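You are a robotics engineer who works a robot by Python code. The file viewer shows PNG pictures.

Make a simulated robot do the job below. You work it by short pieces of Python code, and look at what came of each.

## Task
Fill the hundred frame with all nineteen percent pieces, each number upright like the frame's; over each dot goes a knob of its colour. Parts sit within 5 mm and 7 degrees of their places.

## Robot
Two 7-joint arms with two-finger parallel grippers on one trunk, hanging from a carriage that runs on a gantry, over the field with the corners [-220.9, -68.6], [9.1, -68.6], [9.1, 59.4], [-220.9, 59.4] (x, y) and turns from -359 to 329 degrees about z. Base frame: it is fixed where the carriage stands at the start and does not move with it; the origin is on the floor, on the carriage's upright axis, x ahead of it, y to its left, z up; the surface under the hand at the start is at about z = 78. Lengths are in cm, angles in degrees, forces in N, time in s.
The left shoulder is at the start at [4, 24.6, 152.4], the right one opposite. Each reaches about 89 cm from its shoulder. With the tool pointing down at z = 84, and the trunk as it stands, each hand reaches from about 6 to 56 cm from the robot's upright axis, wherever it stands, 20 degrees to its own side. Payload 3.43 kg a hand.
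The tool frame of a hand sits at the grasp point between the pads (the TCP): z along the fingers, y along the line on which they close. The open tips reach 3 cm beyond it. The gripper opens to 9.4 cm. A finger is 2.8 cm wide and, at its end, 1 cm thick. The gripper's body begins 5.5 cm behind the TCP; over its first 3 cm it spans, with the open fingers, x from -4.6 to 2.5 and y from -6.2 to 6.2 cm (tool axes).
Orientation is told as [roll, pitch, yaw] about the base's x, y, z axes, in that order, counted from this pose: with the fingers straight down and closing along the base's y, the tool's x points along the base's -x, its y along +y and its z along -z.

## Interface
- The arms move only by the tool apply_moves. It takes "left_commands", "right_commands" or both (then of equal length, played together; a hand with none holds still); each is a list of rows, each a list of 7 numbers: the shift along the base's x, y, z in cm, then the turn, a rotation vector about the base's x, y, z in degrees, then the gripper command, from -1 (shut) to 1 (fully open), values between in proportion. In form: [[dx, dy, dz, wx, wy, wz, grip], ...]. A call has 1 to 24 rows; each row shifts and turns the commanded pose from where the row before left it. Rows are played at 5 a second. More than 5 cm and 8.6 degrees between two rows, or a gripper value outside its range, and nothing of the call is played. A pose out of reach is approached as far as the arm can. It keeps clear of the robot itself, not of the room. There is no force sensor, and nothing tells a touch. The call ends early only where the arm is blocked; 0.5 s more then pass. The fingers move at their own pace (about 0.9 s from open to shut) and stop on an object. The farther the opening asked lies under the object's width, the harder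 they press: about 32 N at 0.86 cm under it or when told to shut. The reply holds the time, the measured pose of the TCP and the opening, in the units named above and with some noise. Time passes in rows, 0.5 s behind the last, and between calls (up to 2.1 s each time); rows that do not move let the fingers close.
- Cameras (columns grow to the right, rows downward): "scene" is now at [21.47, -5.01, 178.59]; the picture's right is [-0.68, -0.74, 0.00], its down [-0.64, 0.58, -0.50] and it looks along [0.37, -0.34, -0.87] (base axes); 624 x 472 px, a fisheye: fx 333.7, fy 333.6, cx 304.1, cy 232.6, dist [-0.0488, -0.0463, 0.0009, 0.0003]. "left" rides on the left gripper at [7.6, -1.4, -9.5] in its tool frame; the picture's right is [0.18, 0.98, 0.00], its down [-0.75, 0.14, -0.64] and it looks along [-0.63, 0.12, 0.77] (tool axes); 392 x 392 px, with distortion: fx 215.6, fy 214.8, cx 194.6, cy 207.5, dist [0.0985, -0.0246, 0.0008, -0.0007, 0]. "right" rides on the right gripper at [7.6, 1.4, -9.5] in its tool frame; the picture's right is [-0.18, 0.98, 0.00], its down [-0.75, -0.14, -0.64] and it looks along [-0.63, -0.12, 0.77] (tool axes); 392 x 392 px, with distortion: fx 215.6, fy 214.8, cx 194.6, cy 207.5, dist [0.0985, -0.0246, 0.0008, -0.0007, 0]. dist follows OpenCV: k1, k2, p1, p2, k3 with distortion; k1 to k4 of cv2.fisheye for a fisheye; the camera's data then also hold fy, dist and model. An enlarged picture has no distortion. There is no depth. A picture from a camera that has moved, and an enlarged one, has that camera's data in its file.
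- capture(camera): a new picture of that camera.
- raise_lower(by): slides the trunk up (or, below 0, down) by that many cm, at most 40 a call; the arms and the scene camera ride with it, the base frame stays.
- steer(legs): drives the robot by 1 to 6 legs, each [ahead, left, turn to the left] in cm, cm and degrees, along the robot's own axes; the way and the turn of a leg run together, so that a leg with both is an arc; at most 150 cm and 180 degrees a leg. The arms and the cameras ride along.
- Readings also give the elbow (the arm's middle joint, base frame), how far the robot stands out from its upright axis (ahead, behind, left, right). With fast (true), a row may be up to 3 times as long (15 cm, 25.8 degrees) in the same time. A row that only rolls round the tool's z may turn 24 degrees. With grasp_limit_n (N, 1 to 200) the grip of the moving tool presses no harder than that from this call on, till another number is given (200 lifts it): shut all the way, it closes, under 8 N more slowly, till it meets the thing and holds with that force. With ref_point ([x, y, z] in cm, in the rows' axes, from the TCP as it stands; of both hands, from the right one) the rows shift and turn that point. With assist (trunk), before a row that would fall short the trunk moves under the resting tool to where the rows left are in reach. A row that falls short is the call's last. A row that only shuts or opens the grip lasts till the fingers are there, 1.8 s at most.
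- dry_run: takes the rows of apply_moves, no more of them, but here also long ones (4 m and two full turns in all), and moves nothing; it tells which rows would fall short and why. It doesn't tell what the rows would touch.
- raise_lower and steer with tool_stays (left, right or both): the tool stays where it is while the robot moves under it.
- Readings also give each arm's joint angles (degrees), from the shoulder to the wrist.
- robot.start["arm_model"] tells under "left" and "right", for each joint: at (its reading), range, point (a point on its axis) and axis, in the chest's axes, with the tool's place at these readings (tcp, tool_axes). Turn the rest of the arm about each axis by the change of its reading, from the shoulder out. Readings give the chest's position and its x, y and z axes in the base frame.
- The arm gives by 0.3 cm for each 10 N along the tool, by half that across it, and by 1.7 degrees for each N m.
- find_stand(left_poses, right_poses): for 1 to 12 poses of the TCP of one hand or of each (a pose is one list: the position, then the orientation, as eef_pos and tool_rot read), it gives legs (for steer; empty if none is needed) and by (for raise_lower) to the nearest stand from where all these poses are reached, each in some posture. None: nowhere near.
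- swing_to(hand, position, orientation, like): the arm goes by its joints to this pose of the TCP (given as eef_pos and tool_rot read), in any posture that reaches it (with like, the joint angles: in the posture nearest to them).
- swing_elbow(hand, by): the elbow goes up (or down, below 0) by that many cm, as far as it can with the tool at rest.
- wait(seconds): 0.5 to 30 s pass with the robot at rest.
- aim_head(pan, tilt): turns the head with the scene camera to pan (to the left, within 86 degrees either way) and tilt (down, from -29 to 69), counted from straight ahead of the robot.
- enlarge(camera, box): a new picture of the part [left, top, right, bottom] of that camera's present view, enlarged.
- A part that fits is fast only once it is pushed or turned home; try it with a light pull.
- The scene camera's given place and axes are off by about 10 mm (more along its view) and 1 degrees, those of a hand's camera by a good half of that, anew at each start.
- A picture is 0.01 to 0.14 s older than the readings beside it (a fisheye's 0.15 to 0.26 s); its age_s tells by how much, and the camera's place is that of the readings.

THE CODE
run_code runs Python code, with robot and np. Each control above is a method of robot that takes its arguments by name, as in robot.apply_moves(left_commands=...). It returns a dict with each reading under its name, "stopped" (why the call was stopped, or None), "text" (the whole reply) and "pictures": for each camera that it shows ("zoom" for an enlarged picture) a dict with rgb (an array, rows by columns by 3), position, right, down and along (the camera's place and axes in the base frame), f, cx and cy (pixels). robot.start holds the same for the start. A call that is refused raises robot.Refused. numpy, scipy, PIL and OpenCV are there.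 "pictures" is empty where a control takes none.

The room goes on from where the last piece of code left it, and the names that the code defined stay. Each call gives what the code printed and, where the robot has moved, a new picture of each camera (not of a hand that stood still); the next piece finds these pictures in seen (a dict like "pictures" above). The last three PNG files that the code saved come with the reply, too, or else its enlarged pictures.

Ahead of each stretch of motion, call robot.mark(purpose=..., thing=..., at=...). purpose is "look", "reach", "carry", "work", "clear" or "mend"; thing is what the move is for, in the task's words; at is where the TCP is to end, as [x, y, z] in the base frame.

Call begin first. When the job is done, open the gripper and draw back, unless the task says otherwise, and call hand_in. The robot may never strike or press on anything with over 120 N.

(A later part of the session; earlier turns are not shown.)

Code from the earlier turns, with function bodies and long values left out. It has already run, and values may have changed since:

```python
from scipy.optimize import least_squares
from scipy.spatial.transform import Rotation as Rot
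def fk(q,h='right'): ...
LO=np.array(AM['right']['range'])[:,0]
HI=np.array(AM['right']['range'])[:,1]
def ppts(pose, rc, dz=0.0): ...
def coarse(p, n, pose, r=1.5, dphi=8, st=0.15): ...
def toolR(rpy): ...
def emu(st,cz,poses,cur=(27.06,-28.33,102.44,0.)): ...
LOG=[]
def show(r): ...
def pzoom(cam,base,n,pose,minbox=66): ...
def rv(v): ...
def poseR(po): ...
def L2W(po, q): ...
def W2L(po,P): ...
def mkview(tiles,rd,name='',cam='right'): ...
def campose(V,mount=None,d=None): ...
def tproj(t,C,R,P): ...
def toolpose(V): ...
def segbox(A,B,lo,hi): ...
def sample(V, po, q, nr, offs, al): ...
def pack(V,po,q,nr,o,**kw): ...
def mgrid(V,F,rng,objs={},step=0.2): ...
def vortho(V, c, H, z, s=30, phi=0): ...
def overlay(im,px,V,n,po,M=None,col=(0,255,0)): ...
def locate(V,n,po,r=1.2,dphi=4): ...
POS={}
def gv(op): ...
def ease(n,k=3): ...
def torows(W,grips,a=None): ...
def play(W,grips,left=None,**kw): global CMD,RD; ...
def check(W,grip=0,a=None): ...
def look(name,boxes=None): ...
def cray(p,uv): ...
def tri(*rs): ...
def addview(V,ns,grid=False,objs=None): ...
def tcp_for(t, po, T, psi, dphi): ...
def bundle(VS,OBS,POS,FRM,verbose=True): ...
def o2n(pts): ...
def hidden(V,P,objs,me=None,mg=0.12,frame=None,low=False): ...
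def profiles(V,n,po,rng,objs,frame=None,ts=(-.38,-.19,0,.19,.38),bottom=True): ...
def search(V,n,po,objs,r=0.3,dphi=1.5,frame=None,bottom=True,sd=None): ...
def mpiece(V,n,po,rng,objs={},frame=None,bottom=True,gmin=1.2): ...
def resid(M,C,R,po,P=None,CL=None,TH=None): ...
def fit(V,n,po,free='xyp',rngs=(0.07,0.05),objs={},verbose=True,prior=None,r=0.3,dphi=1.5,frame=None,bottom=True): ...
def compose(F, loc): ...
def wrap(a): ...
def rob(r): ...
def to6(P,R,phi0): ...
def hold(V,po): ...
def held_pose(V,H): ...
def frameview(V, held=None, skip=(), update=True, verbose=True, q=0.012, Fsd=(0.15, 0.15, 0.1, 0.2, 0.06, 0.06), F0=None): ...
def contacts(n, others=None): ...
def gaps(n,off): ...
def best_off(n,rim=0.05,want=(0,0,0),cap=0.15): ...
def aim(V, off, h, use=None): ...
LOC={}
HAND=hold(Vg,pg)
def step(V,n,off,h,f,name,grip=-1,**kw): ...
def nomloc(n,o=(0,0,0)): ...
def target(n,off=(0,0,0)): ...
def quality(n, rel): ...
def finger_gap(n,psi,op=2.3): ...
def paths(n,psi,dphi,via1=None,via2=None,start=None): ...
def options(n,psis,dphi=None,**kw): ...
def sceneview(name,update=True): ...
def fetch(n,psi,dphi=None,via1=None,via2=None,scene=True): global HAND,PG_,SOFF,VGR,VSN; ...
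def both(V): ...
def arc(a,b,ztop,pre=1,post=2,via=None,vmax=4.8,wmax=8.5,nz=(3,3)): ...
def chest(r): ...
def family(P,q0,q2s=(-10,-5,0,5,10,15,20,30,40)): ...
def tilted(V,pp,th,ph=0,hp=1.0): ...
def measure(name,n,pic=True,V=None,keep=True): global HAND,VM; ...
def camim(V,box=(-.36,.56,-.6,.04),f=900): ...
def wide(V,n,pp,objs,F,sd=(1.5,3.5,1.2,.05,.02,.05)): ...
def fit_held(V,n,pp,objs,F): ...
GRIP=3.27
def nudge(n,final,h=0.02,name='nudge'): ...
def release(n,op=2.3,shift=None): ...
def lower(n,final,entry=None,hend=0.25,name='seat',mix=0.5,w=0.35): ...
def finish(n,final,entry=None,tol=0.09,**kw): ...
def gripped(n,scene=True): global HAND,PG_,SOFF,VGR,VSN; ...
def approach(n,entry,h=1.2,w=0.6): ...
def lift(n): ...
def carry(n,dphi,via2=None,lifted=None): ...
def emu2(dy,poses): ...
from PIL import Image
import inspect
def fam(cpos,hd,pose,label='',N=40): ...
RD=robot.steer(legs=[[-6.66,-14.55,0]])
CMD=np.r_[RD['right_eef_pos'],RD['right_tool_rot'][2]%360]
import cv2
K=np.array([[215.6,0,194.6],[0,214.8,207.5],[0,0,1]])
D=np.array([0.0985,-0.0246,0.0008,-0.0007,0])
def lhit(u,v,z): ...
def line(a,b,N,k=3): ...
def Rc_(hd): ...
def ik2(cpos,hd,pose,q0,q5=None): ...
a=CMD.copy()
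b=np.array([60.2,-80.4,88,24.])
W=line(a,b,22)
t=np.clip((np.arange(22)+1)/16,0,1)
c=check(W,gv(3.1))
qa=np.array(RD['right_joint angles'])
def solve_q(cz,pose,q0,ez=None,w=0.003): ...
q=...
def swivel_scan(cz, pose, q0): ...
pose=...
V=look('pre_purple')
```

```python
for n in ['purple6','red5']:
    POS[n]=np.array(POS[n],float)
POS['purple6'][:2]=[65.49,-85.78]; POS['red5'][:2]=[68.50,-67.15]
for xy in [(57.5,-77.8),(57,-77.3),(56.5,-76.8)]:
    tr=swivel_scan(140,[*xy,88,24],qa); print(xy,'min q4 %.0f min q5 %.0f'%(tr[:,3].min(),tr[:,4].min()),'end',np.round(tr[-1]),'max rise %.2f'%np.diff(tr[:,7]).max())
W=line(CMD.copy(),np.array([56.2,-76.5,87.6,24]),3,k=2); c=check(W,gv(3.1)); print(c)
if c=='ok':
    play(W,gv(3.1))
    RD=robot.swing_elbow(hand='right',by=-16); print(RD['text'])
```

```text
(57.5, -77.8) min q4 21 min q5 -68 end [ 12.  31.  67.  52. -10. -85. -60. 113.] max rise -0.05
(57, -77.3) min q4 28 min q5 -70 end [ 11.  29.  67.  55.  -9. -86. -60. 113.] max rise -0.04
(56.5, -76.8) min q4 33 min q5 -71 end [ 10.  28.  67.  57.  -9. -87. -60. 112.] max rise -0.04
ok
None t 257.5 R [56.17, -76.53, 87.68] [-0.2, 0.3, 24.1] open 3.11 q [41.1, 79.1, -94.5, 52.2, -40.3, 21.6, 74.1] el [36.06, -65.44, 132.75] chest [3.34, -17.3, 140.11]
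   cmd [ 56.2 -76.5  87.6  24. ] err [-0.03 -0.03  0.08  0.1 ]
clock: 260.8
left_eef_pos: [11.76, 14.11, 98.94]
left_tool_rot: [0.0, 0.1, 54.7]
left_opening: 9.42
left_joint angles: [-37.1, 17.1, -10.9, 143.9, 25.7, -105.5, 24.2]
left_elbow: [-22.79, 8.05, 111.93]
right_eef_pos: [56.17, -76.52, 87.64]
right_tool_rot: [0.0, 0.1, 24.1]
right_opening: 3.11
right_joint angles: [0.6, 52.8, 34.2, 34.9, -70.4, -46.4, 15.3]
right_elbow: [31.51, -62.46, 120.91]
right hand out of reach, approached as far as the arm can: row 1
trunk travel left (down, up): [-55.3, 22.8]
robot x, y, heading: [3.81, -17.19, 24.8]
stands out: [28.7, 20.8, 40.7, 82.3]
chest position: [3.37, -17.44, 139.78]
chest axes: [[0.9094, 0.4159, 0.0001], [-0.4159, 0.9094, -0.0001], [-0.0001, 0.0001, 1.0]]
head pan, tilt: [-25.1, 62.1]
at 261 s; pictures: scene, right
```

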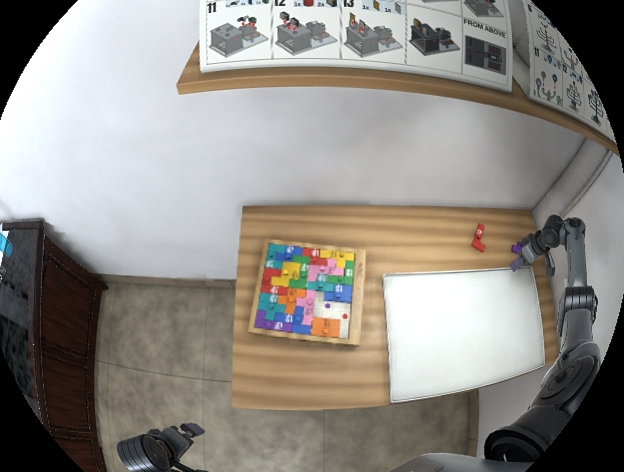

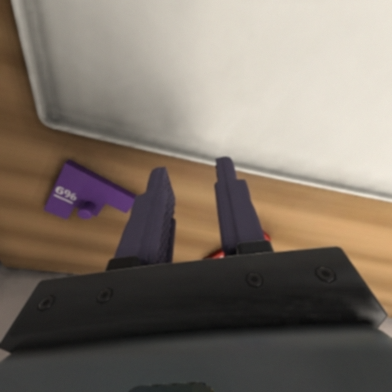

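```python
RD=robot.swing_elbow(hand='right',by=-8); print(RD['text'])
```

```text
clock: 262.5
left_eef_pos: [11.75, 14.1, 98.93]
left_tool_rot: [0.0, 0.1, 54.7]
left_opening: 9.42
left_joint angles: [-37.1, 17.0, -10.9, 143.7, 25.7, -105.3, 24.1]
left_elbow: [-22.61, 8.02, 112.06]
right_eef_pos: [56.16, -76.56, 87.65]
right_tool_rot: [0.1, 0.2, 24.1]
right_opening: 3.11
right_joint angles: [7.0, 32.7, 67.8, 51.3, -42.1, -82.7, -29.1]
right_elbow: [29.85, -55.03, 113.82]
trunk travel left (down, up): [-55.3, 22.8]
robot x, y, heading: [3.81, -17.2, 24.8]
stands out: [28.9, 20.8, 40.6, 81.1]
chest position: [3.3, -17.5, 139.99]
chest axes: [[0.9094, 0.4159, -0.0001], [-0.4159, 0.9094, -0.0002], [0.0, 0.0002, 1.0]]
head pan, tilt: [-25.1, 62.1]
at 262 s; pictures: scene
```

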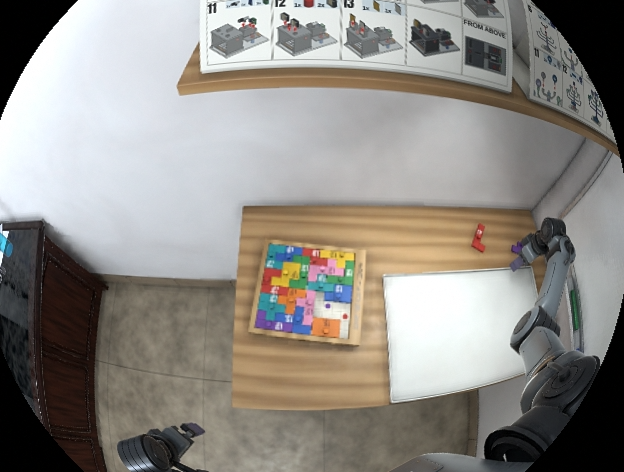

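```python
W=line(CMD.copy(),np.array([60.4,-80.8,87.4,24]),3,k=2); c=check(W,gv(3.1)); print(c)
if c=='ok':
    play(W,gv(3.1))
    RD=robot.raise_lower(by=-24,tool_stays='right'); print(RD['text'])
```

```text
ok
None t 263.5 R [60.32, -80.64, 87.34] [0.1, 0.2, 24.1] open 3.11 q [18.2, 48.8, 54.7, 20.3, -25.8, -69.3, -42.6] el [36.02, -59.4, 121.37] chest [3.29, -17.49, 139.99]
   cmd [ 60.4 -80.8  87.4  24. ] err [-0.08  0.16 -0.06  0.1 ]
clock: 266.6
left_eef_pos: [11.88, 14.17, 80.95]
left_tool_rot: [0.0, 0.1, 54.7]
left_opening: 9.42
left_joint angles: [-37.2, 16.9, -10.9, 143.4, 25.8, -104.9, 23.9]
left_elbow: [-23.01, 7.83, 94.73]
right_eef_pos: [60.32, -80.61, 87.36]
right_tool_rot: [0.0, 0.2, 24.1]
right_opening: 3.11
right_joint angles: [23.4, 41.6, 74.3, 56.9, -46.9, -107.7, -32.0]
right_elbow: [36.97, -56.54, 101.15]
right hand out of reach, approached as far as the arm can: row 1
trunk travel left (down, up): [-37.3, 40.8]
robot x, y, heading: [3.81, -17.19, 24.8]
stands out: [30.9, 20.9, 40.5, 86.5]
chest position: [3.38, -17.43, 122.33]
chest axes: [[0.9094, 0.4159, 0.0], [-0.4159, 0.9094, -0.0001], [0.0, 0.0001, 1.0]]
head pan, tilt: [-25.1, 62.1]
at 267 s; pictures: scene, right, left
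```

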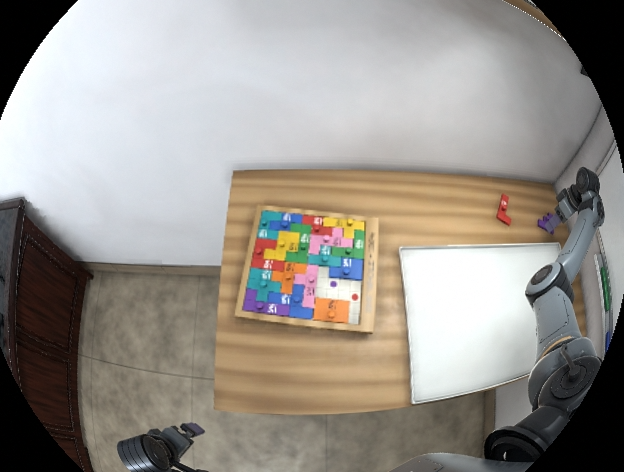

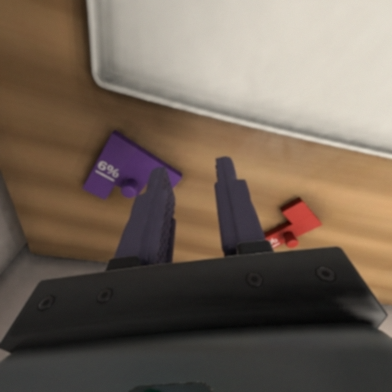

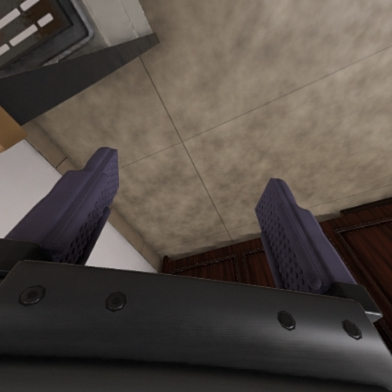

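```python
CMD=np.r_[RD['right_eef_pos'],RD['right_tool_rot'][2]]
p=POS['purple6']; zg=p[2]+GRIP; print(zg)
for z in [92,90,88,87,85,zg]:
    W=line(CMD.copy(),np.array([p[0],p[1],max(z,87.0),24]),4,k=2)
    if z<87: W=np.vstack([W,line(W[-1],np.array([p[0],p[1],z,24]),3,k=2)])
    print(z,check(W,gv(3.1)))
```

```text
82.01057208100285
92 ok
90 ok
88 ok
87 ok
85 ok
82.01057208100285 row 6, 7 (row 6: the arm is stretched; short by 0.8 cm and 0.0 degrees; the last pose is in reach with the trunk moved by -5.0 cm; with assist the robot looks for a place from which the rows are in reach)
at 267 s; pictures: scene
```

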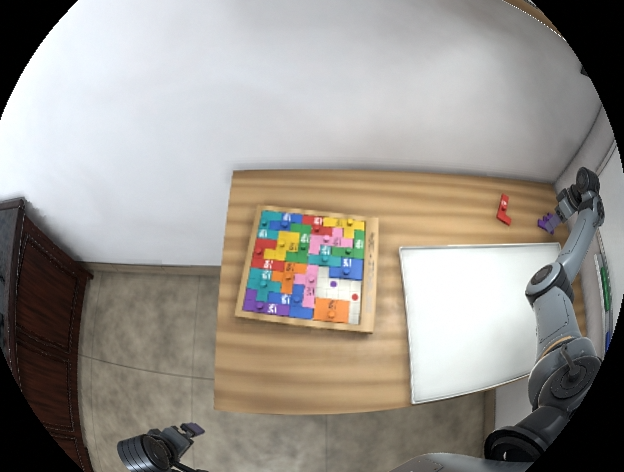

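```python
W=line(CMD.copy(),np.array([p[0],p[1],91.8,24]),4,k=2); c=check(W,gv(3.1)); print(c)
if c=='ok':
    play(W,gv(3.1))
    RD=robot.raise_lower(by=-7); print(RD['text'])
    V=look('pre_purple2')
    o=fit(V,'purple6',POS['purple6'].copy(),free='xyp',r=0.6,dphi=3); print(o[0]); print('toolpose',np.round(toolpose(V)[0],2))
```

```text
ok
None t 267.8 R [65.55, -85.71, 92.0] [0.3, 0.4, 24.1] open 3.11 q [37.0, 62.0, 50.9, 24.5, -30.1, -93.2, -42.2] el [39.22, -62.1, 112.6] chest [3.4, -17.44, 122.32]
   cmd [ 65.49 -85.78  91.8   24.  ] err [0.06 0.07 0.2  0.1 ]
clock: 269.2
left_eef_pos: [11.99, 14.15, 73.96]
left_tool_rot: [0.0, 0.1, 54.7]
left_opening: 9.42
left_joint angles: [-37.2, 16.9, -10.8, 143.5, 25.7, -105.0, 24.0]
left_elbow: [-22.74, 7.83, 87.63]
right_eef_pos: [65.53, -85.82, 84.89]
right_tool_rot: [0.1, 0.3, 24.1]
right_opening: 3.11
right_joint angles: [36.6, 61.7, 51.5, 25.3, -30.1, -93.5, -42.3]
right_elbow: [38.89, -62.41, 105.3]
trunk travel left (down, up): [-30.3, 47.8]
robot x, y, heading: [3.82, -17.19, 24.8]
stands out: [33.5, 20.8, 40.5, 93.5]
chest position: [3.43, -17.47, 115.1]
chest axes: [[0.9094, 0.416, 0.0001], [-0.416, 0.9094, -0.0002], [-0.0002, 0.0001, 1.0]]
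head pan, tilt: [-25.1, 62.1]
purple6  n= 48 [ 65.586 -85.868  78.741 156.264   0.      0.   ] med 0.0019 inl 0.94 sd [0.003 0.004 0.063]
[ 65.58590478 -85.86794041  78.74057208 156.26390941   0.           0.        ]
toolpose [ 65.48 -85.98  85.03]
at 269 s; pictures: scene, right, left, 1458_zoom.png, 1459_zoom.png, 1460_zoom.png
```

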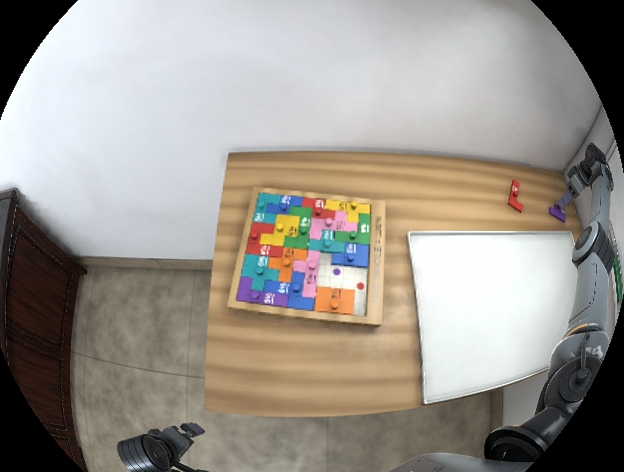

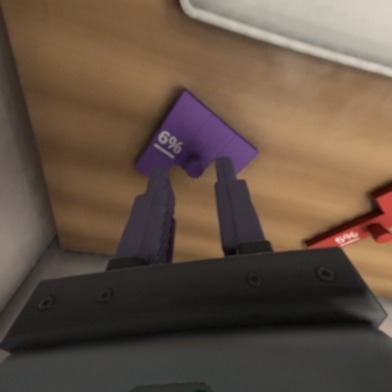

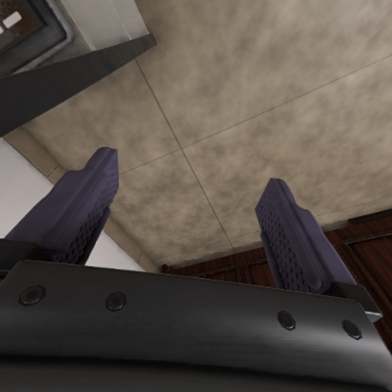

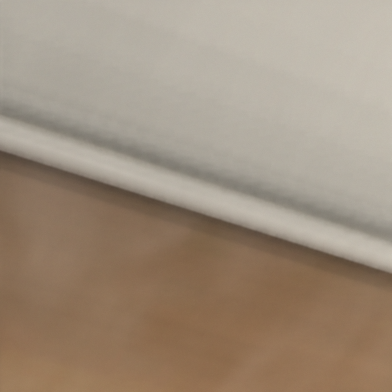

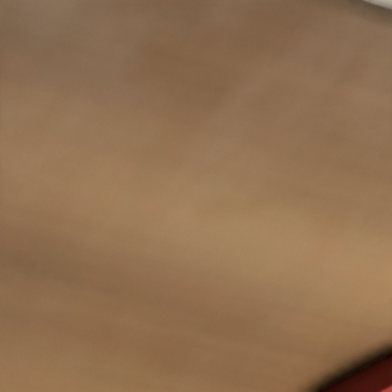

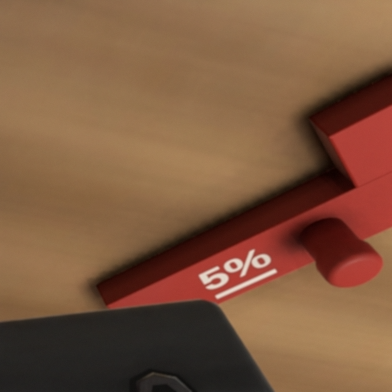

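```python
o2=fit(V,'purple6',o[0].copy(),free='xyzp',r=0.3,dphi=1.5); print(o2[0])
T=toolpose(V)[0]
POS['purple6'][:4]=o[0][:4]
CMD=np.array([65.49,-85.78,84.85,24.])
dz=float(np.clip(o2[0][2]-78.74,-0.2,0.2))*0.5
goal=np.r_[CMD[:2]+(o[0][:2]-T[:2])*0.8, zg+dz-0.03, 24.]
print(goal)
W=CMD+(goal-CMD)*np.array([0.4,0.78,0.95,1,1])[:,None]
c=check(W,gv(2.3)); print(c)
if c=='ok' and abs(o2[0][2]-78.74)<0.4:
    play(W,[gv(2.8),gv(2.5),gv(2.3),gv(2.3),-1])
    gripped('purple6',scene=False)
```

```text
purple6  n= 48 [ 65.601 -85.867  78.676 156.308   0.      0.   ] med 0.0018 inl 1.00 sd [0.005 0.004 0.014 0.057]
[ 65.60104685 -85.86661999  78.67612527 156.30773787   0.           0.        ]
[ 65.57696137 -85.68729887  81.94863472  24.        ]
ok
None t 270.9 R [65.63, -85.68, 82.05] [0.1, -0.2, 24.2] open 1.24 q [36.5, 61.6, 49.2, 20.9, -26.4, -88.2, -45.1] el [39.34, -62.09, 105.14] chest [3.42, -17.45, 115.1]
   cmd [ 65.58 -85.69  81.95  24.  ] err [0.05 0.01 0.1  0.2 ]
purple6  n= 53 [ 65.573 -85.679  78.757 156.853   0.      0.   ] med 0.0018 inl 1.00 sd [0.004 0.003 0.012 0.057]
in hand [0.052 0.071 3.512] moved [-0.01  0.19  0.02  0.59] inl 1.00 n 53
at 271 s; pictures: scene, right, g.png
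```

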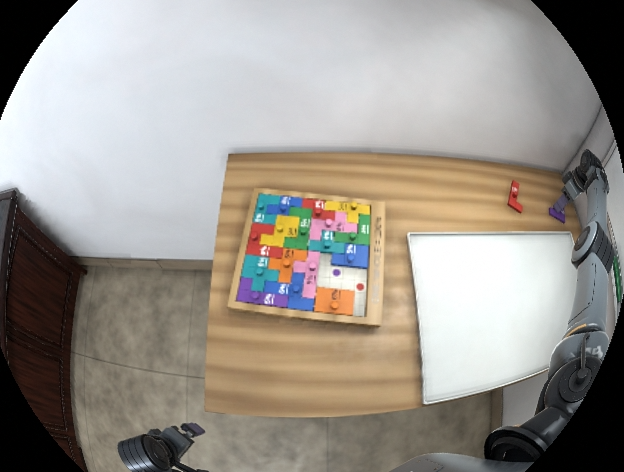

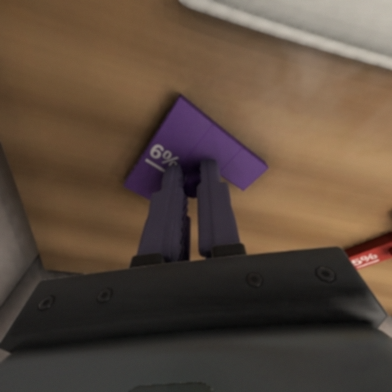

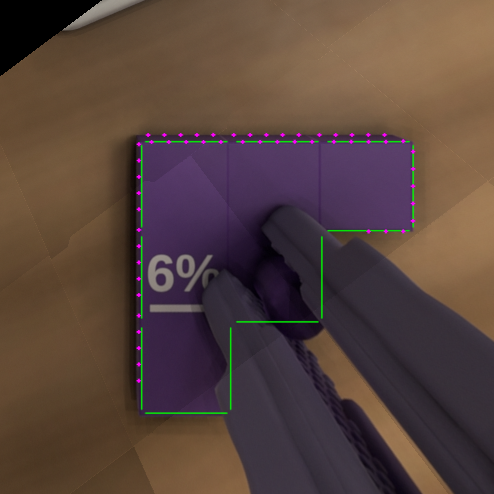

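```python
n='purple6'
t_=target(n); print(t_)
robot.mark(purpose='carry',thing='purple 6% piece',at=[48.7,-17.1,83.7])
lift(n)
RD=robot.raise_lower(by=17); print(RD['text'])
CMD[2]+=17; print(CMD)
Wt=arc(CMD.copy(),np.array([48.7,-17.1,85.1,-50.]),88.0,pre=0,post=2,vmax=4.4); print(np.round(Wt,1))
```

```text
[ 48.69625408 -17.07737467  80.28197505  82.48594997   0.           0.        ]
None t 272.4 R [65.43, -85.71, 85.34] [0.1, -0.2, 24.2] open 0.0 q [36.7, 61.7, 52.3, 26.0, -31.7, -94.2, -41.0] el [39.16, -62.19, 104.99] chest [3.41, -17.45, 115.1]
   cmd [ 65.58 -85.69  85.45  24.  ] err [-0.15 -0.02 -0.11  0.2 ]
Traceback (most recent call last):
  File "code125", line 4, in <module>
    lift(n)
    ~~~~^^^
AssertionError: lost
at 272 s; pictures: scene, right
```

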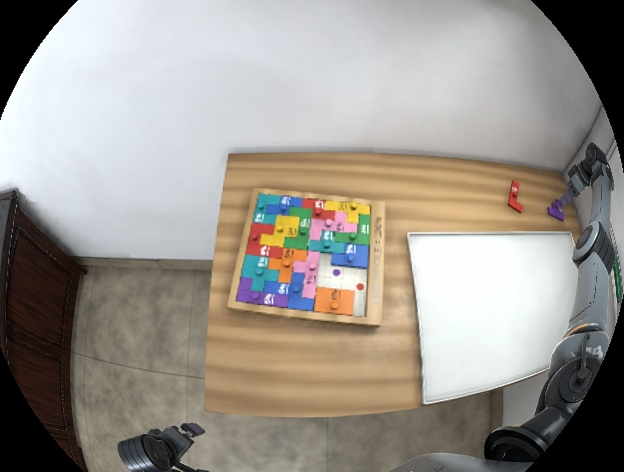

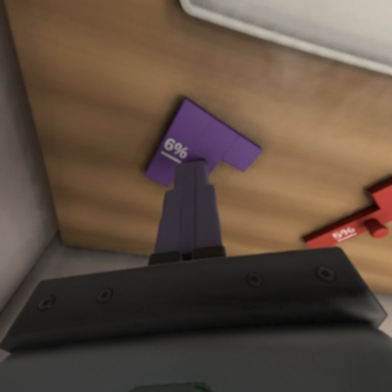

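```python
print({k:(np.round(v[0] if isinstance(v,(tuple,list)) else v,2).tolist()) for k,v in HAND.items()} if isinstance(HAND,dict) else HAND)
V=look('lost_purple')
po=POS['purple6'].copy()
try:
    l=locate(V,'purple6',po,r=2.0,dphi=14); print(l)
except Exception as e: print('locate',e)
for x in LOG:
    o_=x.get('right_opening')
    if o_ is not None and o_<1.5 and x['right_eef_pos'][2]<83.2: print(x['clock'],x['right_eef_pos'],x['right_tool_rot'],o_)
z=robot.enlarge(camera='right',box=[130,90,270,230]); Image.fromarray(z['pictures']['zoom']['rgb']).resize((784,784)).save('z1.png')
```

```text
(array([-0.02967512, -2.11362158, 15.09590281]), array([[-0.59828092,  0.80128618, -0.00062572],
       [ 0.6143406 ,  0.45919893,  0.64165564],
       [ 0.51443713,  0.38350592, -0.7669926 ]]))
[ 66.04564233 -84.97768896  78.74057208 162.26390941]
9.1 [27.69, -83.77, 82.55] [-0.1, -0.1, -74.9] 1.2
21.6 [43.89, -49.82, 82.5] [0.1, 0.3, 14.9] 1.21
34.6 [26.42, -63.08, 82.57] [-0.2, -0.2, -49.9] 1.23
50.3 [27.75, -71.48, 82.51] [0.0, 0.1, 15.4] 1.2
64.7 [36.88, -58.55, 82.53] [0.0, 0.0, 10.2] 1.22
78.3 [35.78, -69.14, 82.54] [-0.1, 0.1, 30.0] 1.2
93.1 [26.63, -51.02, 82.66] [0.2, 0.1, 45.1] 1.42
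94.2 [26.66, -51.0, 82.63] [0.2, 0.1, 45.1] 1.23
104.1 [43.71, -38.8, 82.45] [0.0, 0.0, 45.1] 1.24
114.7 [25.4, -37.66, 82.45] [0.1, -0.1, 25.2] 1.22
125.3 [35.29, -37.45, 82.53] [0.0, 0.0, 55.0] 1.21
137.6 [33.86, -83.78, 82.5] [0.0, 0.0, -0.1] 1.21
149.1 [68.27, -38.88, 82.02] [0.1, -0.1, 137.8] 1.16
161.1 [52.08, -68.79, 82.5] [-0.1, 0.0, 22.0] 1.22
172.4 [68.43, -57.86, 81.91] [0.1, 0.1, 24.0] 1.22
187.1 [53.01, -78.67, 82.45] [0.0, 0.0, -175.1] 1.22
199.9 [35.09, -47.3, 82.53] [0.2, -0.2, 30.1] 1.23
211.1 [43.55, -80.95, 82.56] [0.0, 0.1, -4.9] 1.21
223.4 [45.04, -79.13, 82.58] [0.0, -0.1, 0.0] 1.21
270.9 [65.63, -85.68, 82.05] [0.1, -0.2, 24.2] 1.24
at 272 s; pictures: z1.png
```

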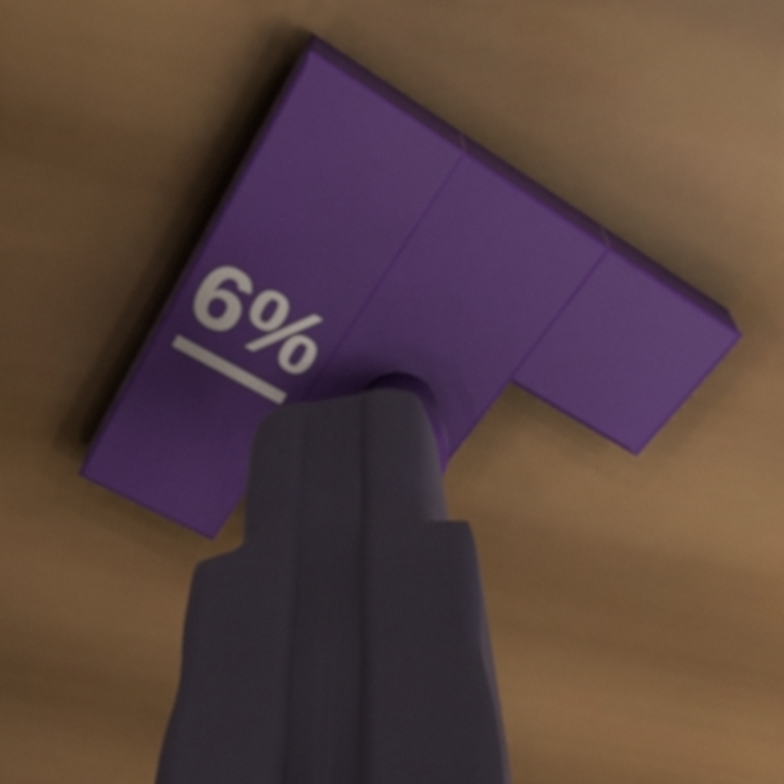

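```python
o=fit(V,'purple6',np.r_[l[:4],0,0],free='xyp',r=0.4,dphi=2.5); o2=fit(V,'purple6',o[0].copy(),free='xyzp',r=0.2,dphi=1)
T=toolpose(V)[0]; print('tool',T,'CMD',CMD)
POS['purple6'][:4]=o[0][:4]
goal=np.r_[o[0][:2]+0.5*(CMD[:2]-T[:2]),81.80,30.]; print(goal)
a=CMD.copy(); top=np.r_[goal[:2],85.0,30.]
W=np.vstack([a+(top-a)*np.array([0.15,0.5,0.85,1])[:,None], top+(goal-top)*np.array([0.3,0.68,0.92,1,1,1])[:,None]])
g=[gv(3.0)]*6+[gv(2.6),gv(2.3),gv(2.3),-1]
c=check(W,gv(2.3)); print(c)
if c=='ok':
    robot.mark(purpose='mend',thing='purple 6% piece',at=[float(x) for x in goal[:3]])
    play(W,g)
    gripped('purple6',scene=False)
    z=robot.enlarge(camera='right',box=[140,120,250,230]); Image.fromarray(z['pictures']['zoom']['rgb']).resize((784,784)).save('z1.png')
```

```text
purple6  n= 53 [ 66.117 -84.966  78.741 161.841   0.      0.   ] med 0.0027 inl 1.00 sd [0.002 0.003 0.051]
purple6  n= 53 [ 66.122 -84.966  78.724 161.856   0.      0.   ] med 0.0020 inl 1.00 sd [0.006 0.003 0.017 0.052]
tool [ 65.53014865 -85.78055384  85.57677151] CMD [ 65.57696137 -85.68729887  85.44863472  24.        ]
[ 66.14072319 -84.91904     81.8         30.        ]
ok
None t 274.8 R [65.98, -85.05, 82.03] [-0.1, 0.0, 30.1] open 1.24 q [36.7, 61.3, 48.7, 21.2, -29.5, -88.3, -47.4] el [39.23, -61.85, 104.93] chest [3.43, -17.48, 115.1]
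   cmd [ 66.14 -84.92  81.8   30.  ] err [-0.16 -0.13  0.23  0.1 ]
purple6  n= 57 [ 66.051 -85.042  78.629 162.346   0.      0.   ] med 0.0015 inl 1.00 sd [0.004 0.003 0.008 0.047]
in hand [-0.01   0.035  3.362] moved [-0.07 -0.08 -0.11  0.51] inl 1.00 n 57
at 275 s; pictures: scene, right, g.png, z1.png
```

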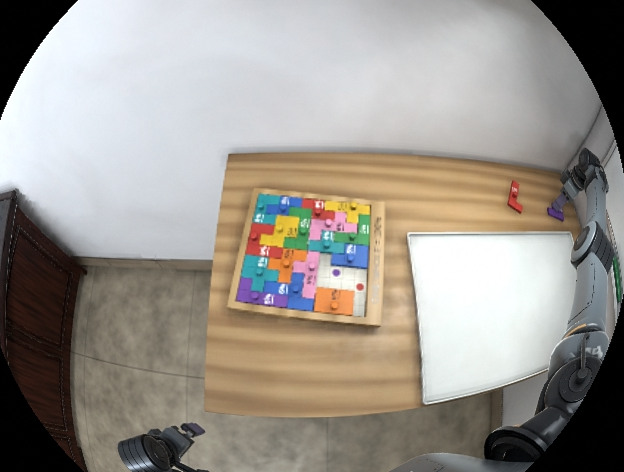

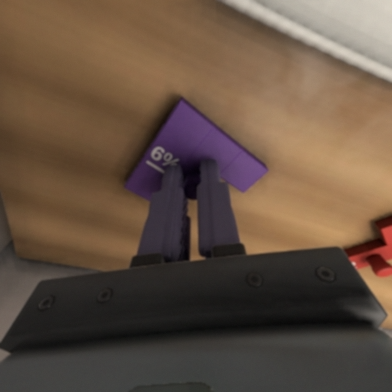

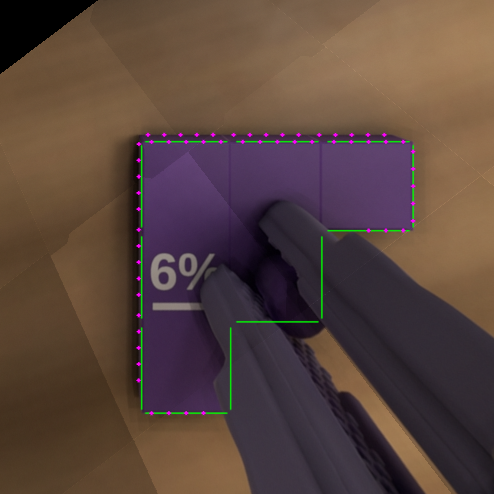

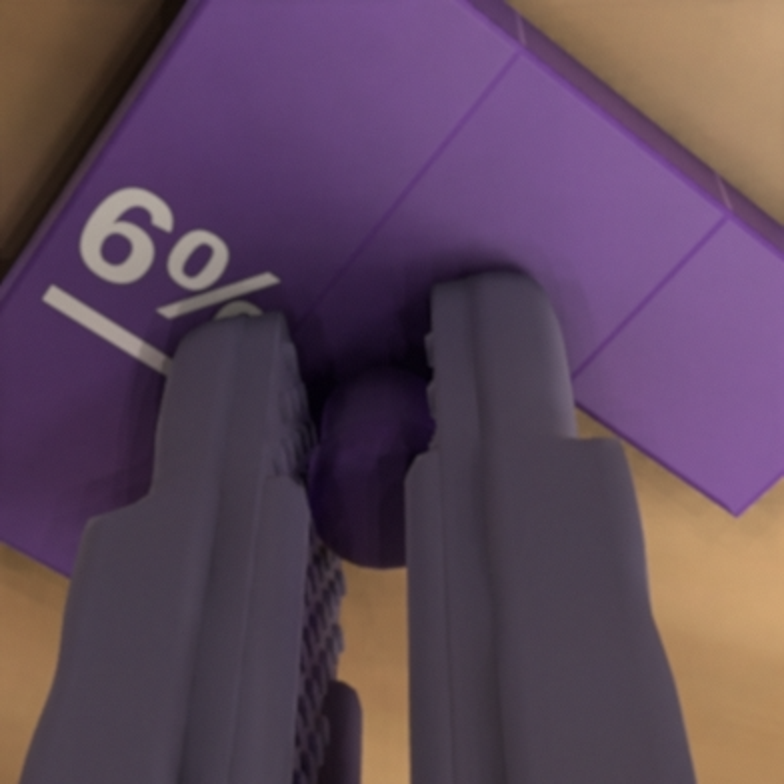

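```python
n='purple6'
robot.mark(purpose='carry',thing='purple 6% piece',at=[48.7,-17.1,83.7])
lift(n)
RD=robot.raise_lower(by=17); print(RD['text'])
CMD[2]+=17; print(CMD)
Wt=arc(CMD.copy(),np.array([48.7,-17.1,85.1,-50.]),88.0,pre=0,post=2,vmax=4.4); print(np.round(Wt,1))
```

```text
None t 276.2 R [66.01, -84.87, 85.22] [0.0, 0.0, 30.1] open 1.24 q [37.6, 61.5, 51.0, 25.3, -34.3, -93.7, -43.7] el [39.15, -62.07, 105.37] chest [3.41, -17.46, 115.1]
   cmd [ 66.14 -84.92  85.3   30.  ] err [-0.13  0.05 -0.08  0.1 ]
clock: 278.9
left_eef_pos: [11.87, 14.17, 90.98]
left_tool_rot: [0.0, 0.1, 54.7]
left_opening: 9.42
left_joint angles: [-37.2, 17.0, -10.9, 143.7, 25.9, -105.3, 24.0]
left_elbow: [-22.74, 7.81, 104.33]
right_eef_pos: [66.01, -84.96, 102.03]
right_tool_rot: [0.0, 0.1, 30.1]
right_opening: 0.0
right_joint angles: [37.8, 61.6, 50.9, 25.4, -34.0, -93.9, -44.0]
right_elbow: [39.35, -61.98, 122.09]
trunk travel left (down, up): [-47.3, 30.8]
robot x, y, heading: [3.81, -17.19, 24.8]
stands out: [34.3, 20.8, 40.7, 92.9]
chest position: [3.31, -17.45, 131.96]
chest axes: [[0.9094, 0.416, 0.0], [-0.416, 0.9094, 0.0001], [0.0001, -0.0001, 1.0]]
head pan, tilt: [-25.1, 62.1]
[ 66.14072319 -84.91904    102.3         30.        ]
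[[ 66.  -84.4  95.9  29.4]
 [ 65.8 -83.5  90.1  28.3]
 [ 65.5 -82.3  88.   26.9]
 [ 65.2 -81.1  88.   25.5]
 [ 64.9 -80.   88.   24.1]
 [ 64.6 -78.8  88.   22.8]
 [ 64.3 -77.6  88.   21.4]
 [ 64.  -76.4  88.   20. ]
 [ 63.6 -75.2  88.   18.6]
 [ 63.3 -74.   88.   17.2]
 [ 63.  -72.9  88.   15.8]
 [ 62.7 -71.7  88.   14.4]
 [ 62.4 -70.5  88.   13. ]
 [ 62.1 -69.3  88.   11.6]
 [ 61.8 -68.1  88.   10.2]
 [ 61.5 -67.   88.    8.8]
 [ 61.2 -65.8  88.    7.4]
 [ 60.9 -64.6  88.    6. ]
 [ 60.6 -63.4  88.    4.6]
 [ 60.3 -62.2  88.    3.2]
 [ 60.  -61.1  88.    1.8]
 [ 59.7 -59.9  88.    0.5]
 [ 59.4 -58.7  88.   -0.9]
 [ 59.1 -57.5  88.   -2.3]
 [ 58.8 -56.3  88.   -3.7]
 [ 58.5 -55.1  88.   -5.1]
 [ 58.2 -54.   88.   -6.5]
 [ 57.9 -52.8  88.   -7.9]
 [ 57.6 -51.6  88.   -9.3]
 [ 57.3 -50.4  88.  -10.7]
 [ 57.  -49.2  88.  -12.1]
 [ 56.7 -48.1  88.  -13.5]
 [ 56.4 -46.9  88.  -14.9]
 [ 56.1 -45.7  88.  -16.3]
 [ 55.7 -44.5  88.  -17.7]
 [ 55.4 -43.3  88.  -19.1]
 [ 55.1 -42.1  88.  -20.5]
 [ 54.8 -41.   88.  -21.8]
 [ 54.5 -39.8  88.  -23.2]
 [ 54.2 -38.6  88.  -24.6]
 [ 53.9 -37.4  88.  -26. ]
 [ 53.6 -36.2  88.  -27.4]
 [ 53.3 -35.1  88.  -28.8]
 [ 53.  -33.9  88.  -30.2]
 [ 52.7 -32.7  88.  -31.6]
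 [ 52.4 -31.5  88.  -33. ]
 [ 52.1 -30.3  88.  -34.4]
 [ 51.8 -29.2  88.  -35.8]
 [ 51.5 -28.   88.  -37.2]
 [ 51.2 -26.8  88.  -38.6]
 [ 50.9 -25.6  88.  -40. ]
 [ 50.6 -24.4  88.  -41.4]
 [ 50.3 -23.2  88.  -42.8]
 [ 50.  -22.1  88.  -44.1]
 [ 49.7 -20.9  88.  -45.5]
 [ 49.4 -19.7  88.  -46.9]
 [ 49.1 -18.5  88.  -48.3]
 [ 48.8 -17.6  88.  -49.4]
 [ 48.7 -17.1  87.1 -50. ]
 [ 48.7 -17.1  85.8 -50. ]
 [ 48.7 -17.1  85.1 -50. ]]
at 279 s; pictures: scene, right, left
```

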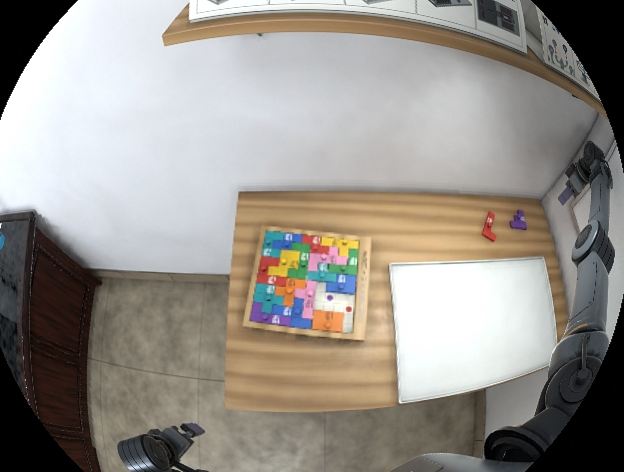

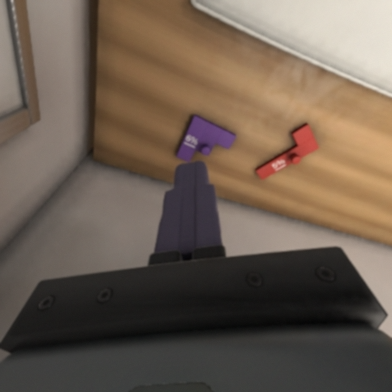

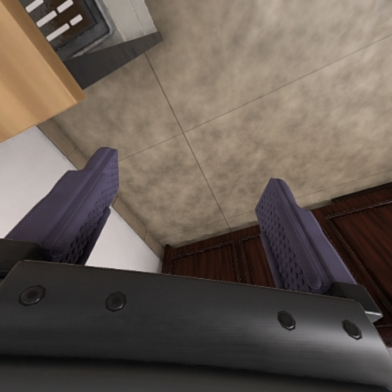

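```python
V=look('lost_purple2')
R_=campose(V); print(R_)
def chit(u,v,z):
    pic=robot.capture(camera='right')['pictures']['right']
    x=cv2.undistortPoints(np.array([[[u,v]]],float),K,D)[0,0]
    d=np.array(pic['right'])*x[0]+np.array(pic['down'])*x[1]+np.array(pic['along'])
    return np.array(pic['position'])+d*(z-pic['position'][2])/d[2]
k=chit(206,150,80.54); print(k)
best=None
po=POS['purple6'].copy(); po[:2]=k[:2]
l=locate(V,'purple6',po,r=2.0,dphi=30); print(l)
o=fit(V,'purple6',np.r_[l[:4],0,0],free='xyp',r=0.5,dphi=3)
o3=fit(V,'red5',POS['red5'].copy(),free='xyp',r=0.6,dphi=3)
z=robot.enlarge(camera='right',box=[165,90,325,250]); Image.fromarray(z['pictures']['zoom']['rgb']).resize((784,784)).save('z1.png')
z=robot.enlarge(camera='right',box=[172,105,242,175]); Image.fromarray(z['pictures']['zoom']['rgb']).resize((784,784)).save('z2.png')
sh=np.array([3.3,-17.45])+Rc_(24.6)[:2,:2]@[4,-24.62]; print(sh,np.linalg.norm(o[0][:2]-sh))
```

```text
(array([ 58.29698088, -87.64636779, 111.81244979]), array([[-0.33166929,  0.72484521,  0.60381694],
       [ 0.94339382,  0.2561165 ,  0.21074258],
       [-0.00189173,  0.63953402, -0.76876047]]))
[ 71.81436047 -81.20360955  80.54      ]
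[ 71.67610769 -81.22404036  78.74057208 173.84120134]
purple6  n= 70 [ 71.713 -81.131  78.741 174.029   0.      0.   ] med 0.0056 inl 0.79 sd [0.003 0.003 0.055]
red5     n= 76 [  68.538  -67.096   78.741 -123.108    0.       0.   ] med 0.0046 inl 0.89 sd [0.004 0.003 0.039]
[ 17.18577754 -38.17026984] 69.41761469949914
at 279 s; pictures: z1.png, z2.png
```

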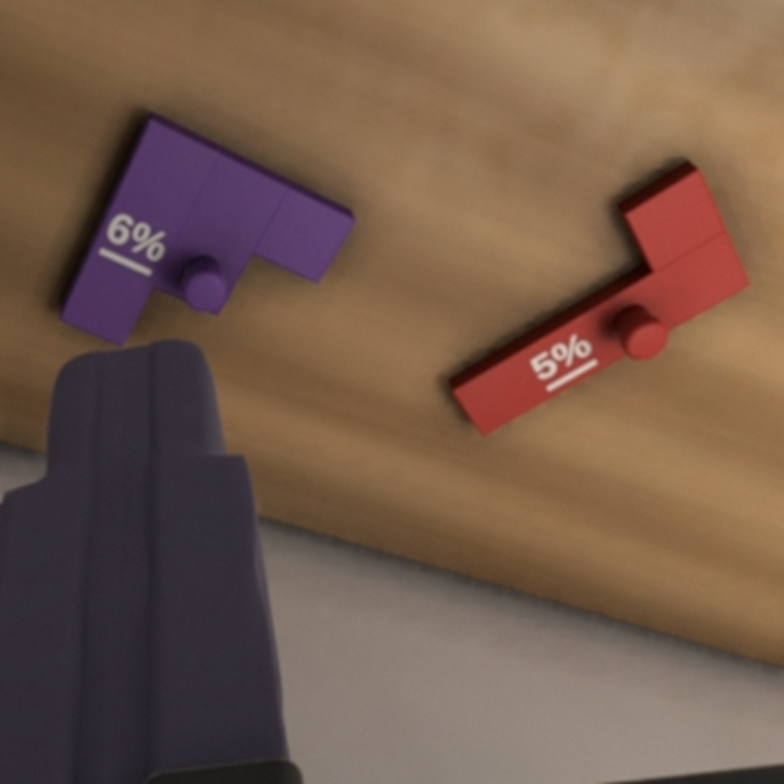

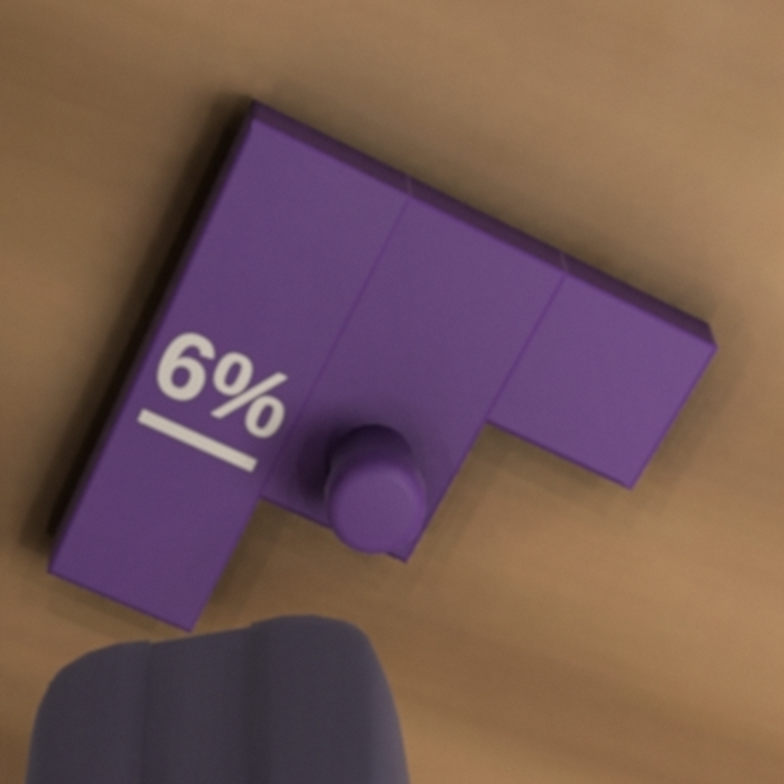

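```python
POS['purple6'][:4]=o[0][:4]; POS['red5'][:4]=[68.53,-67.12,78.74,-123.1]
keep=CMD.copy(); print(keep)
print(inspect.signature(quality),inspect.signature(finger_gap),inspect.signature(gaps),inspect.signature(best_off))
for psi in [30,45,60,75,90,105,120]:
    pl_=psi-154.4
    try: print(psi,'place',round(pl_),'q',quality('red5',pl_),'fingers',finger_gap('red5',pl_))
    except Exception as e: print(e); break
for pl_ in [-90,-75,-60,-45,-30,-15,0]:
    try: print('purple place',pl_,'q',quality('purple6',pl_),'fingers',finger_gap('purple6',pl_))
    except Exception as e: print(e); break
print({k:np.round(v*np.array([10,10,1]),1).tolist() for k,v in LOC.items()})
```

```text
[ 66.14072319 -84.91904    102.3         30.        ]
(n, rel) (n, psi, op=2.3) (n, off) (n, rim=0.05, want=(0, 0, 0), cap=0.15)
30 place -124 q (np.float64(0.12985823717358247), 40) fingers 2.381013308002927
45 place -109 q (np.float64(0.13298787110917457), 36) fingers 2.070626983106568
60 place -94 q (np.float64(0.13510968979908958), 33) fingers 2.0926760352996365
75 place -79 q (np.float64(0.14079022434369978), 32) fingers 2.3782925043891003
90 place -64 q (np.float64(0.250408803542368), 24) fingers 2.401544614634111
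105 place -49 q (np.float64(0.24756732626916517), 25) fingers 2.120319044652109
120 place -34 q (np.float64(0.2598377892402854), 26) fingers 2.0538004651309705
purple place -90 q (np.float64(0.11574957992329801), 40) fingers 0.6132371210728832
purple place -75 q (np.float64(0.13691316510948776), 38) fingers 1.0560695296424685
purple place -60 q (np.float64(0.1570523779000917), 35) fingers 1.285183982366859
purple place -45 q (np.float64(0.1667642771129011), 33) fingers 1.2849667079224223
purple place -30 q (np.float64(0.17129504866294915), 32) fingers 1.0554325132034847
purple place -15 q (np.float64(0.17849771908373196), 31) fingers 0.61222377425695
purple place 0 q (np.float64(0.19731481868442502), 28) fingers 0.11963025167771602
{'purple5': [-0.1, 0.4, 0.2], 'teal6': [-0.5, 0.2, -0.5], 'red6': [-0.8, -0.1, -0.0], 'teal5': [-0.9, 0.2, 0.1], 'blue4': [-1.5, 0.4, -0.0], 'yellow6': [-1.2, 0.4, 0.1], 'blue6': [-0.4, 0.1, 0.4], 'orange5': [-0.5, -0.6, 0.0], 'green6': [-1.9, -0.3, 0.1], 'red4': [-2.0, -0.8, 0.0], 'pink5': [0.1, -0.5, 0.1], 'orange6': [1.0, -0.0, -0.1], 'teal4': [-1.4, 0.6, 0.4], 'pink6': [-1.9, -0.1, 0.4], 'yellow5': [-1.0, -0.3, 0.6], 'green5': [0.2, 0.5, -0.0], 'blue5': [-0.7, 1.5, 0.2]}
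at 279 s; pictures: none, as the robot has not moved
```

```python
try:
    CMD=np.array([66.1,-75,87.6,60.])
    options('red5',[40,55,70,85,100,115],dphi=-154.4)
    options('purple6',[10,25,40,55,70,85],dphi=-91.5)
finally:
    CMD=keep.copy()
p=POS['red5']; t_=target('red5')
for psi in [45,60,75,90]:
    W=np.array([[p[0],p[1],88,psi],[p[0],p[1],82,psi],[p[0],p[1],88,psi],[(p[0]+t_[0])/2,(p[1]+t_[1])/2,88,psi-77],[t_[0],t_[1],88,psi-154.4],[t_[0],t_[1],83.6,psi-154.4]])
    print(psi,check(W,gv(2.3)))
```

```text
red5 pick 40 place -114 rows 7 24 q 0.11 n 41 fingers 2.1 | 4 row 7, 8, 9, 10, 11, 12, 13, 14, 15, 16, 17 (row 7: the arm would meet the robot's body; short by 5.5 cm and 1
red5 pick 55 place -99 rows 6 24 q 0.11 n 41 fingers 2.0 | 3 row 6, 7, 8, 9, 10, 11, 12, 13, 14, 15, 16 (row 6: joint 6 at its end (1 is at the shoulder); short by 4.2 cm 
red5 pick 70 place -84 rows 6 24 q 0.12 n 42 fingers 2.3 | 3 row 6, 7, 8, 9, 10, 11, 12, 13, 14, 15, 16 (row 6: joint 6 at its end (1 is at the shoulder); short by 4.3 cm 
red5 pick 85 place -69 rows 7 24 q 0.12 n 44 fingers 2.4 | 4 row 7, 8, 9, 10, 11, 12, 13, 14, 15, 16, 17 (row 7: joint 6 at its end (1 is at the shoulder); short by 4.4 cm
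red5 pick 100 place -54 rows 11 24 q 0.13 n 41 fingers 2.2 | 6 row 9, 10, 11, 12, 13, 14, 15, 16, 17, 18, 19 (row 9: joint 6 at its end (1 is at the shoulder); short by 4.4 
red5 pick 115 place -39 rows 13 24 q 0.13 n 39 fingers 2.0 | 7 row 10, 11, 12, 13, 14, 15, 16, 17, 18, 19, 20 (row 10: joint 6 at its end (1 is at the shoulder); short by 4.
purple6 pick 10 place -82 rows 12 20 q 0.13 n 39 fingers 0.9 | 6 row 2, 3, 4, 5, 6, 7, 8, 9, 10, 11, 12, 13, 14, 15, 16, 17 (row 2: the arm is stretched; short by 0.4 cm and 2
purple6 pick 25 place -66 rows 10 20 q 0.11 n 41 fingers 1.2 | 5 row 2, 3, 4, 5, 6, 7, 8, 9, 10, 11, 12, 13, 14, 15, 16 (row 2: the arm is stretched; short by 1.5 cm and 5.0 d
purple6 pick 40 place -52 rows 7 20 q 0.11 n 42 fingers 1.3 | 4 row 2, 3, 4, 5, 6, 7, 8, 9, 10, 11, 12, 13, 14, 15 (row 2: the arm is stretched; short by 2.5 cm and 6.0 degre
purple6 pick 55 place -36 rows 6 20 q 0.11 n 44 fingers 1.2 | 3 row 1, 2, 3, 4, 5, 7, 8, 9, 10, 11, 12, 13, 14 (row 1: the arm is stretched; short by 0.4 cm and 0.0 degrees; 
purple6 pick 70 place -22 rows 6 20 q 0.11 n 42 fingers 0.8 | 3 row 1, 2, 3, 4, 5, 7, 8, 9, 10, 11, 12, 13, 14 (row 1: the arm is stretched; short by 0.4 cm and 0.0 degrees; 
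purple6 pick 85 place -6 rows 7 20 q 0.12 n 41 fingers 0.3 | 4 row 2, 3, 4, 5, 6, 8, 9, 10, 11, 12, 13, 14, 15 (row 2: the arm is stretched; short by 2.5 cm and 7.0 degrees;
45 row 4, 5, 6 (row 4: the arm would meet the robot's body; short by 11.0 cm and 33.0 degrees; another posture of the arm reaches the last pose; with assist the robot looks for a place from which the rows are in reach)
60 row 4, 5, 6 (row 4: the arm would meet the robot's body; short by 8.3 cm and 24.0 degrees; another posture of the arm reaches the last pose; with assist the robot looks for a place from which the rows are in reach)
75 row 4, 5, 6 (row 4: the arm would meet the robot's body; short by 5.3 cm and 16.0 degrees; another posture of the arm reaches the last pose; with assist the robot looks for a place from which the rows are in reach)
90 row 4, 5, 6 (row 4: the arm would meet the robot's body; short by 1.7 cm and 5.0 degrees; another posture of the arm reaches the last pose; with assist the robot looks for a place from which the rows are in reach)
at 279 s; pictures: scene
```

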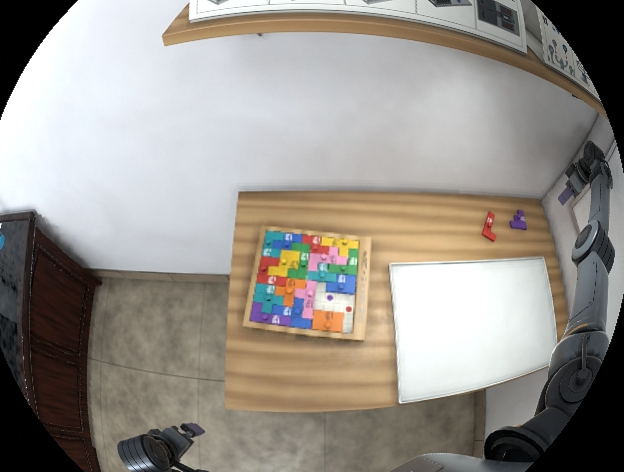

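```python
def carrytest(p,t_,psi,d,dz=0,bulge=0,ztop=88):
    s=np.linspace(0,1,9)[1:]
    mid=np.c_[p[0]+(t_[0]-p[0])*s+bulge*4*s*(1-s),p[1]+(t_[1]-p[1])*s+0.4*bulge*4*s*(1-s),np.full(8,ztop),psi+d*s]
    W=np.vstack([[[p[0],p[1],88,psi],[p[0],p[1],82,psi],[p[0],p[1],86,psi]],mid,[[t_[0],t_[1],83.6,psi+d]]])
    W[:,2]-=dz
    return check(W,gv(2.3))
p=POS['red5']; t_=target('red5')
for psi,d in [(90,-154.4),(105,-154.4),(120,-154.4),(135,-154.4),(-60,205.6),(-90,205.6),(-120,205.6)]:
    for dz,bulge in [(0,0),(0,4),(4,0)]:
        print(psi,d,dz,bulge,carrytest(p,t_,psi,d,dz,bulge)[:130])
```

```text
90 -154.4 0 0 row 9, 10, 11, 12 (row 9: joint 5, 7 at its end (1 is at the shoulder); short by 1.2 cm and 4.0 degrees; another posture of the ar
90 -154.4 0 4 row 7, 8, 9, 10, 11, 12 (row 7: the arm would meet the robot's body; short by 2.0 cm and 6.0 degrees; another posture of the arm r
90 -154.4 4 0 row 10, 11, 12 (row 10: joint 5, 7 at its end (1 is at the shoulder); short by 6.1 cm and 18.0 degrees; another posture of the arm
105 -154.4 0 0 row 8, 9, 10, 11, 12 (row 8: the arm would meet the robot's body; short by 5.2 cm and 16.0 degrees; another posture of the arm rea
105 -154.4 0 4 row 8, 9, 10, 11, 12 (row 8: the arm would meet the robot's body; short by 5.3 cm and 16.0 degrees; another posture of the arm rea
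105 -154.4 4 0 row 10, 11, 12 (row 10: joint 5, 7 at its end (1 is at the shoulder); short by 3.1 cm and 9.0 degrees; another posture of the arm 
120 -154.4 0 0 row 8, 9, 10, 11, 12 (row 8: the arm would meet the robot's body; short by 2.1 cm and 6.0 degrees; another posture of the arm reac
120 -154.4 0 4 row 8, 9, 10, 11, 12 (row 8: the arm would meet the robot's body; short by 2.2 cm and 6.0 degrees; another posture of the arm reac
120 -154.4 4 0 row 11, 12 (row 11: joint 5, 7 at its end (1 is at the shoulder); short by 6.3 cm and 19.0 degrees; another posture of the arm rea
135 -154.4 0 0 row 9, 10, 11, 12 (row 9: the arm would meet the robot's body; short by 5.3 cm and 16.0 degrees; another posture of the arm reache
135 -154.4 0 4 row 9, 10, 11, 12 (row 9: the arm would meet the robot's body; short by 5.4 cm and 16.0 degrees; another posture of the arm reache
135 -154.4 4 0 row 11, 12 (row 11: joint 5, 7 at its end (1 is at the shoulder); short by 3.2 cm and 9.0 degrees; another posture of the arm reac
-60 205.6 0 0 row 5, 6, 7, 8, 9, 10, 11, 12 (row 5: the arm would meet the robot's body; short by 1.8 cm and 8.0 degrees; another posture of the
-60 205.6 0 4 row 6, 7, 8, 9, 10, 11, 12 (row 6: the arm would meet the robot's body; short by 6.1 cm and 25.0 degrees; another posture of the a
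-60 205.6 4 0 ok
-90 205.6 0 0 row 6, 7, 8, 9, 10, 11, 12 (row 6: the arm would meet the robot's body; short by 2.8 cm and 12.0 degrees; another posture of the a
-90 205.6 0 4 row 6, 7, 8, 9, 10, 11, 12 (row 6: the arm would meet the robot's body; short by 0.4 cm and 1.0 degrees; another posture of the ar
-90 205.6 4 0 row 7, 8, 9, 10, 11, 12 (row 7: the arm would meet the robot's body; short by 4.9 cm and 19.0 degrees; another posture of the arm 
-120 205.6 0 0 row 9, 10, 11, 12 (row 9: joint 2, 7 at its end (1 is at the shoulder); short by 2.7 cm and 11.0 degrees; another posture of the a
-120 205.6 0 4 row 8, 9, 10, 11, 12 (row 8: the arm would meet the robot's body; short by 5.7 cm and 22.0 degrees; another posture of the arm rea
-120 205.6 4 0 ok
at 279 s; pictures: scene
```

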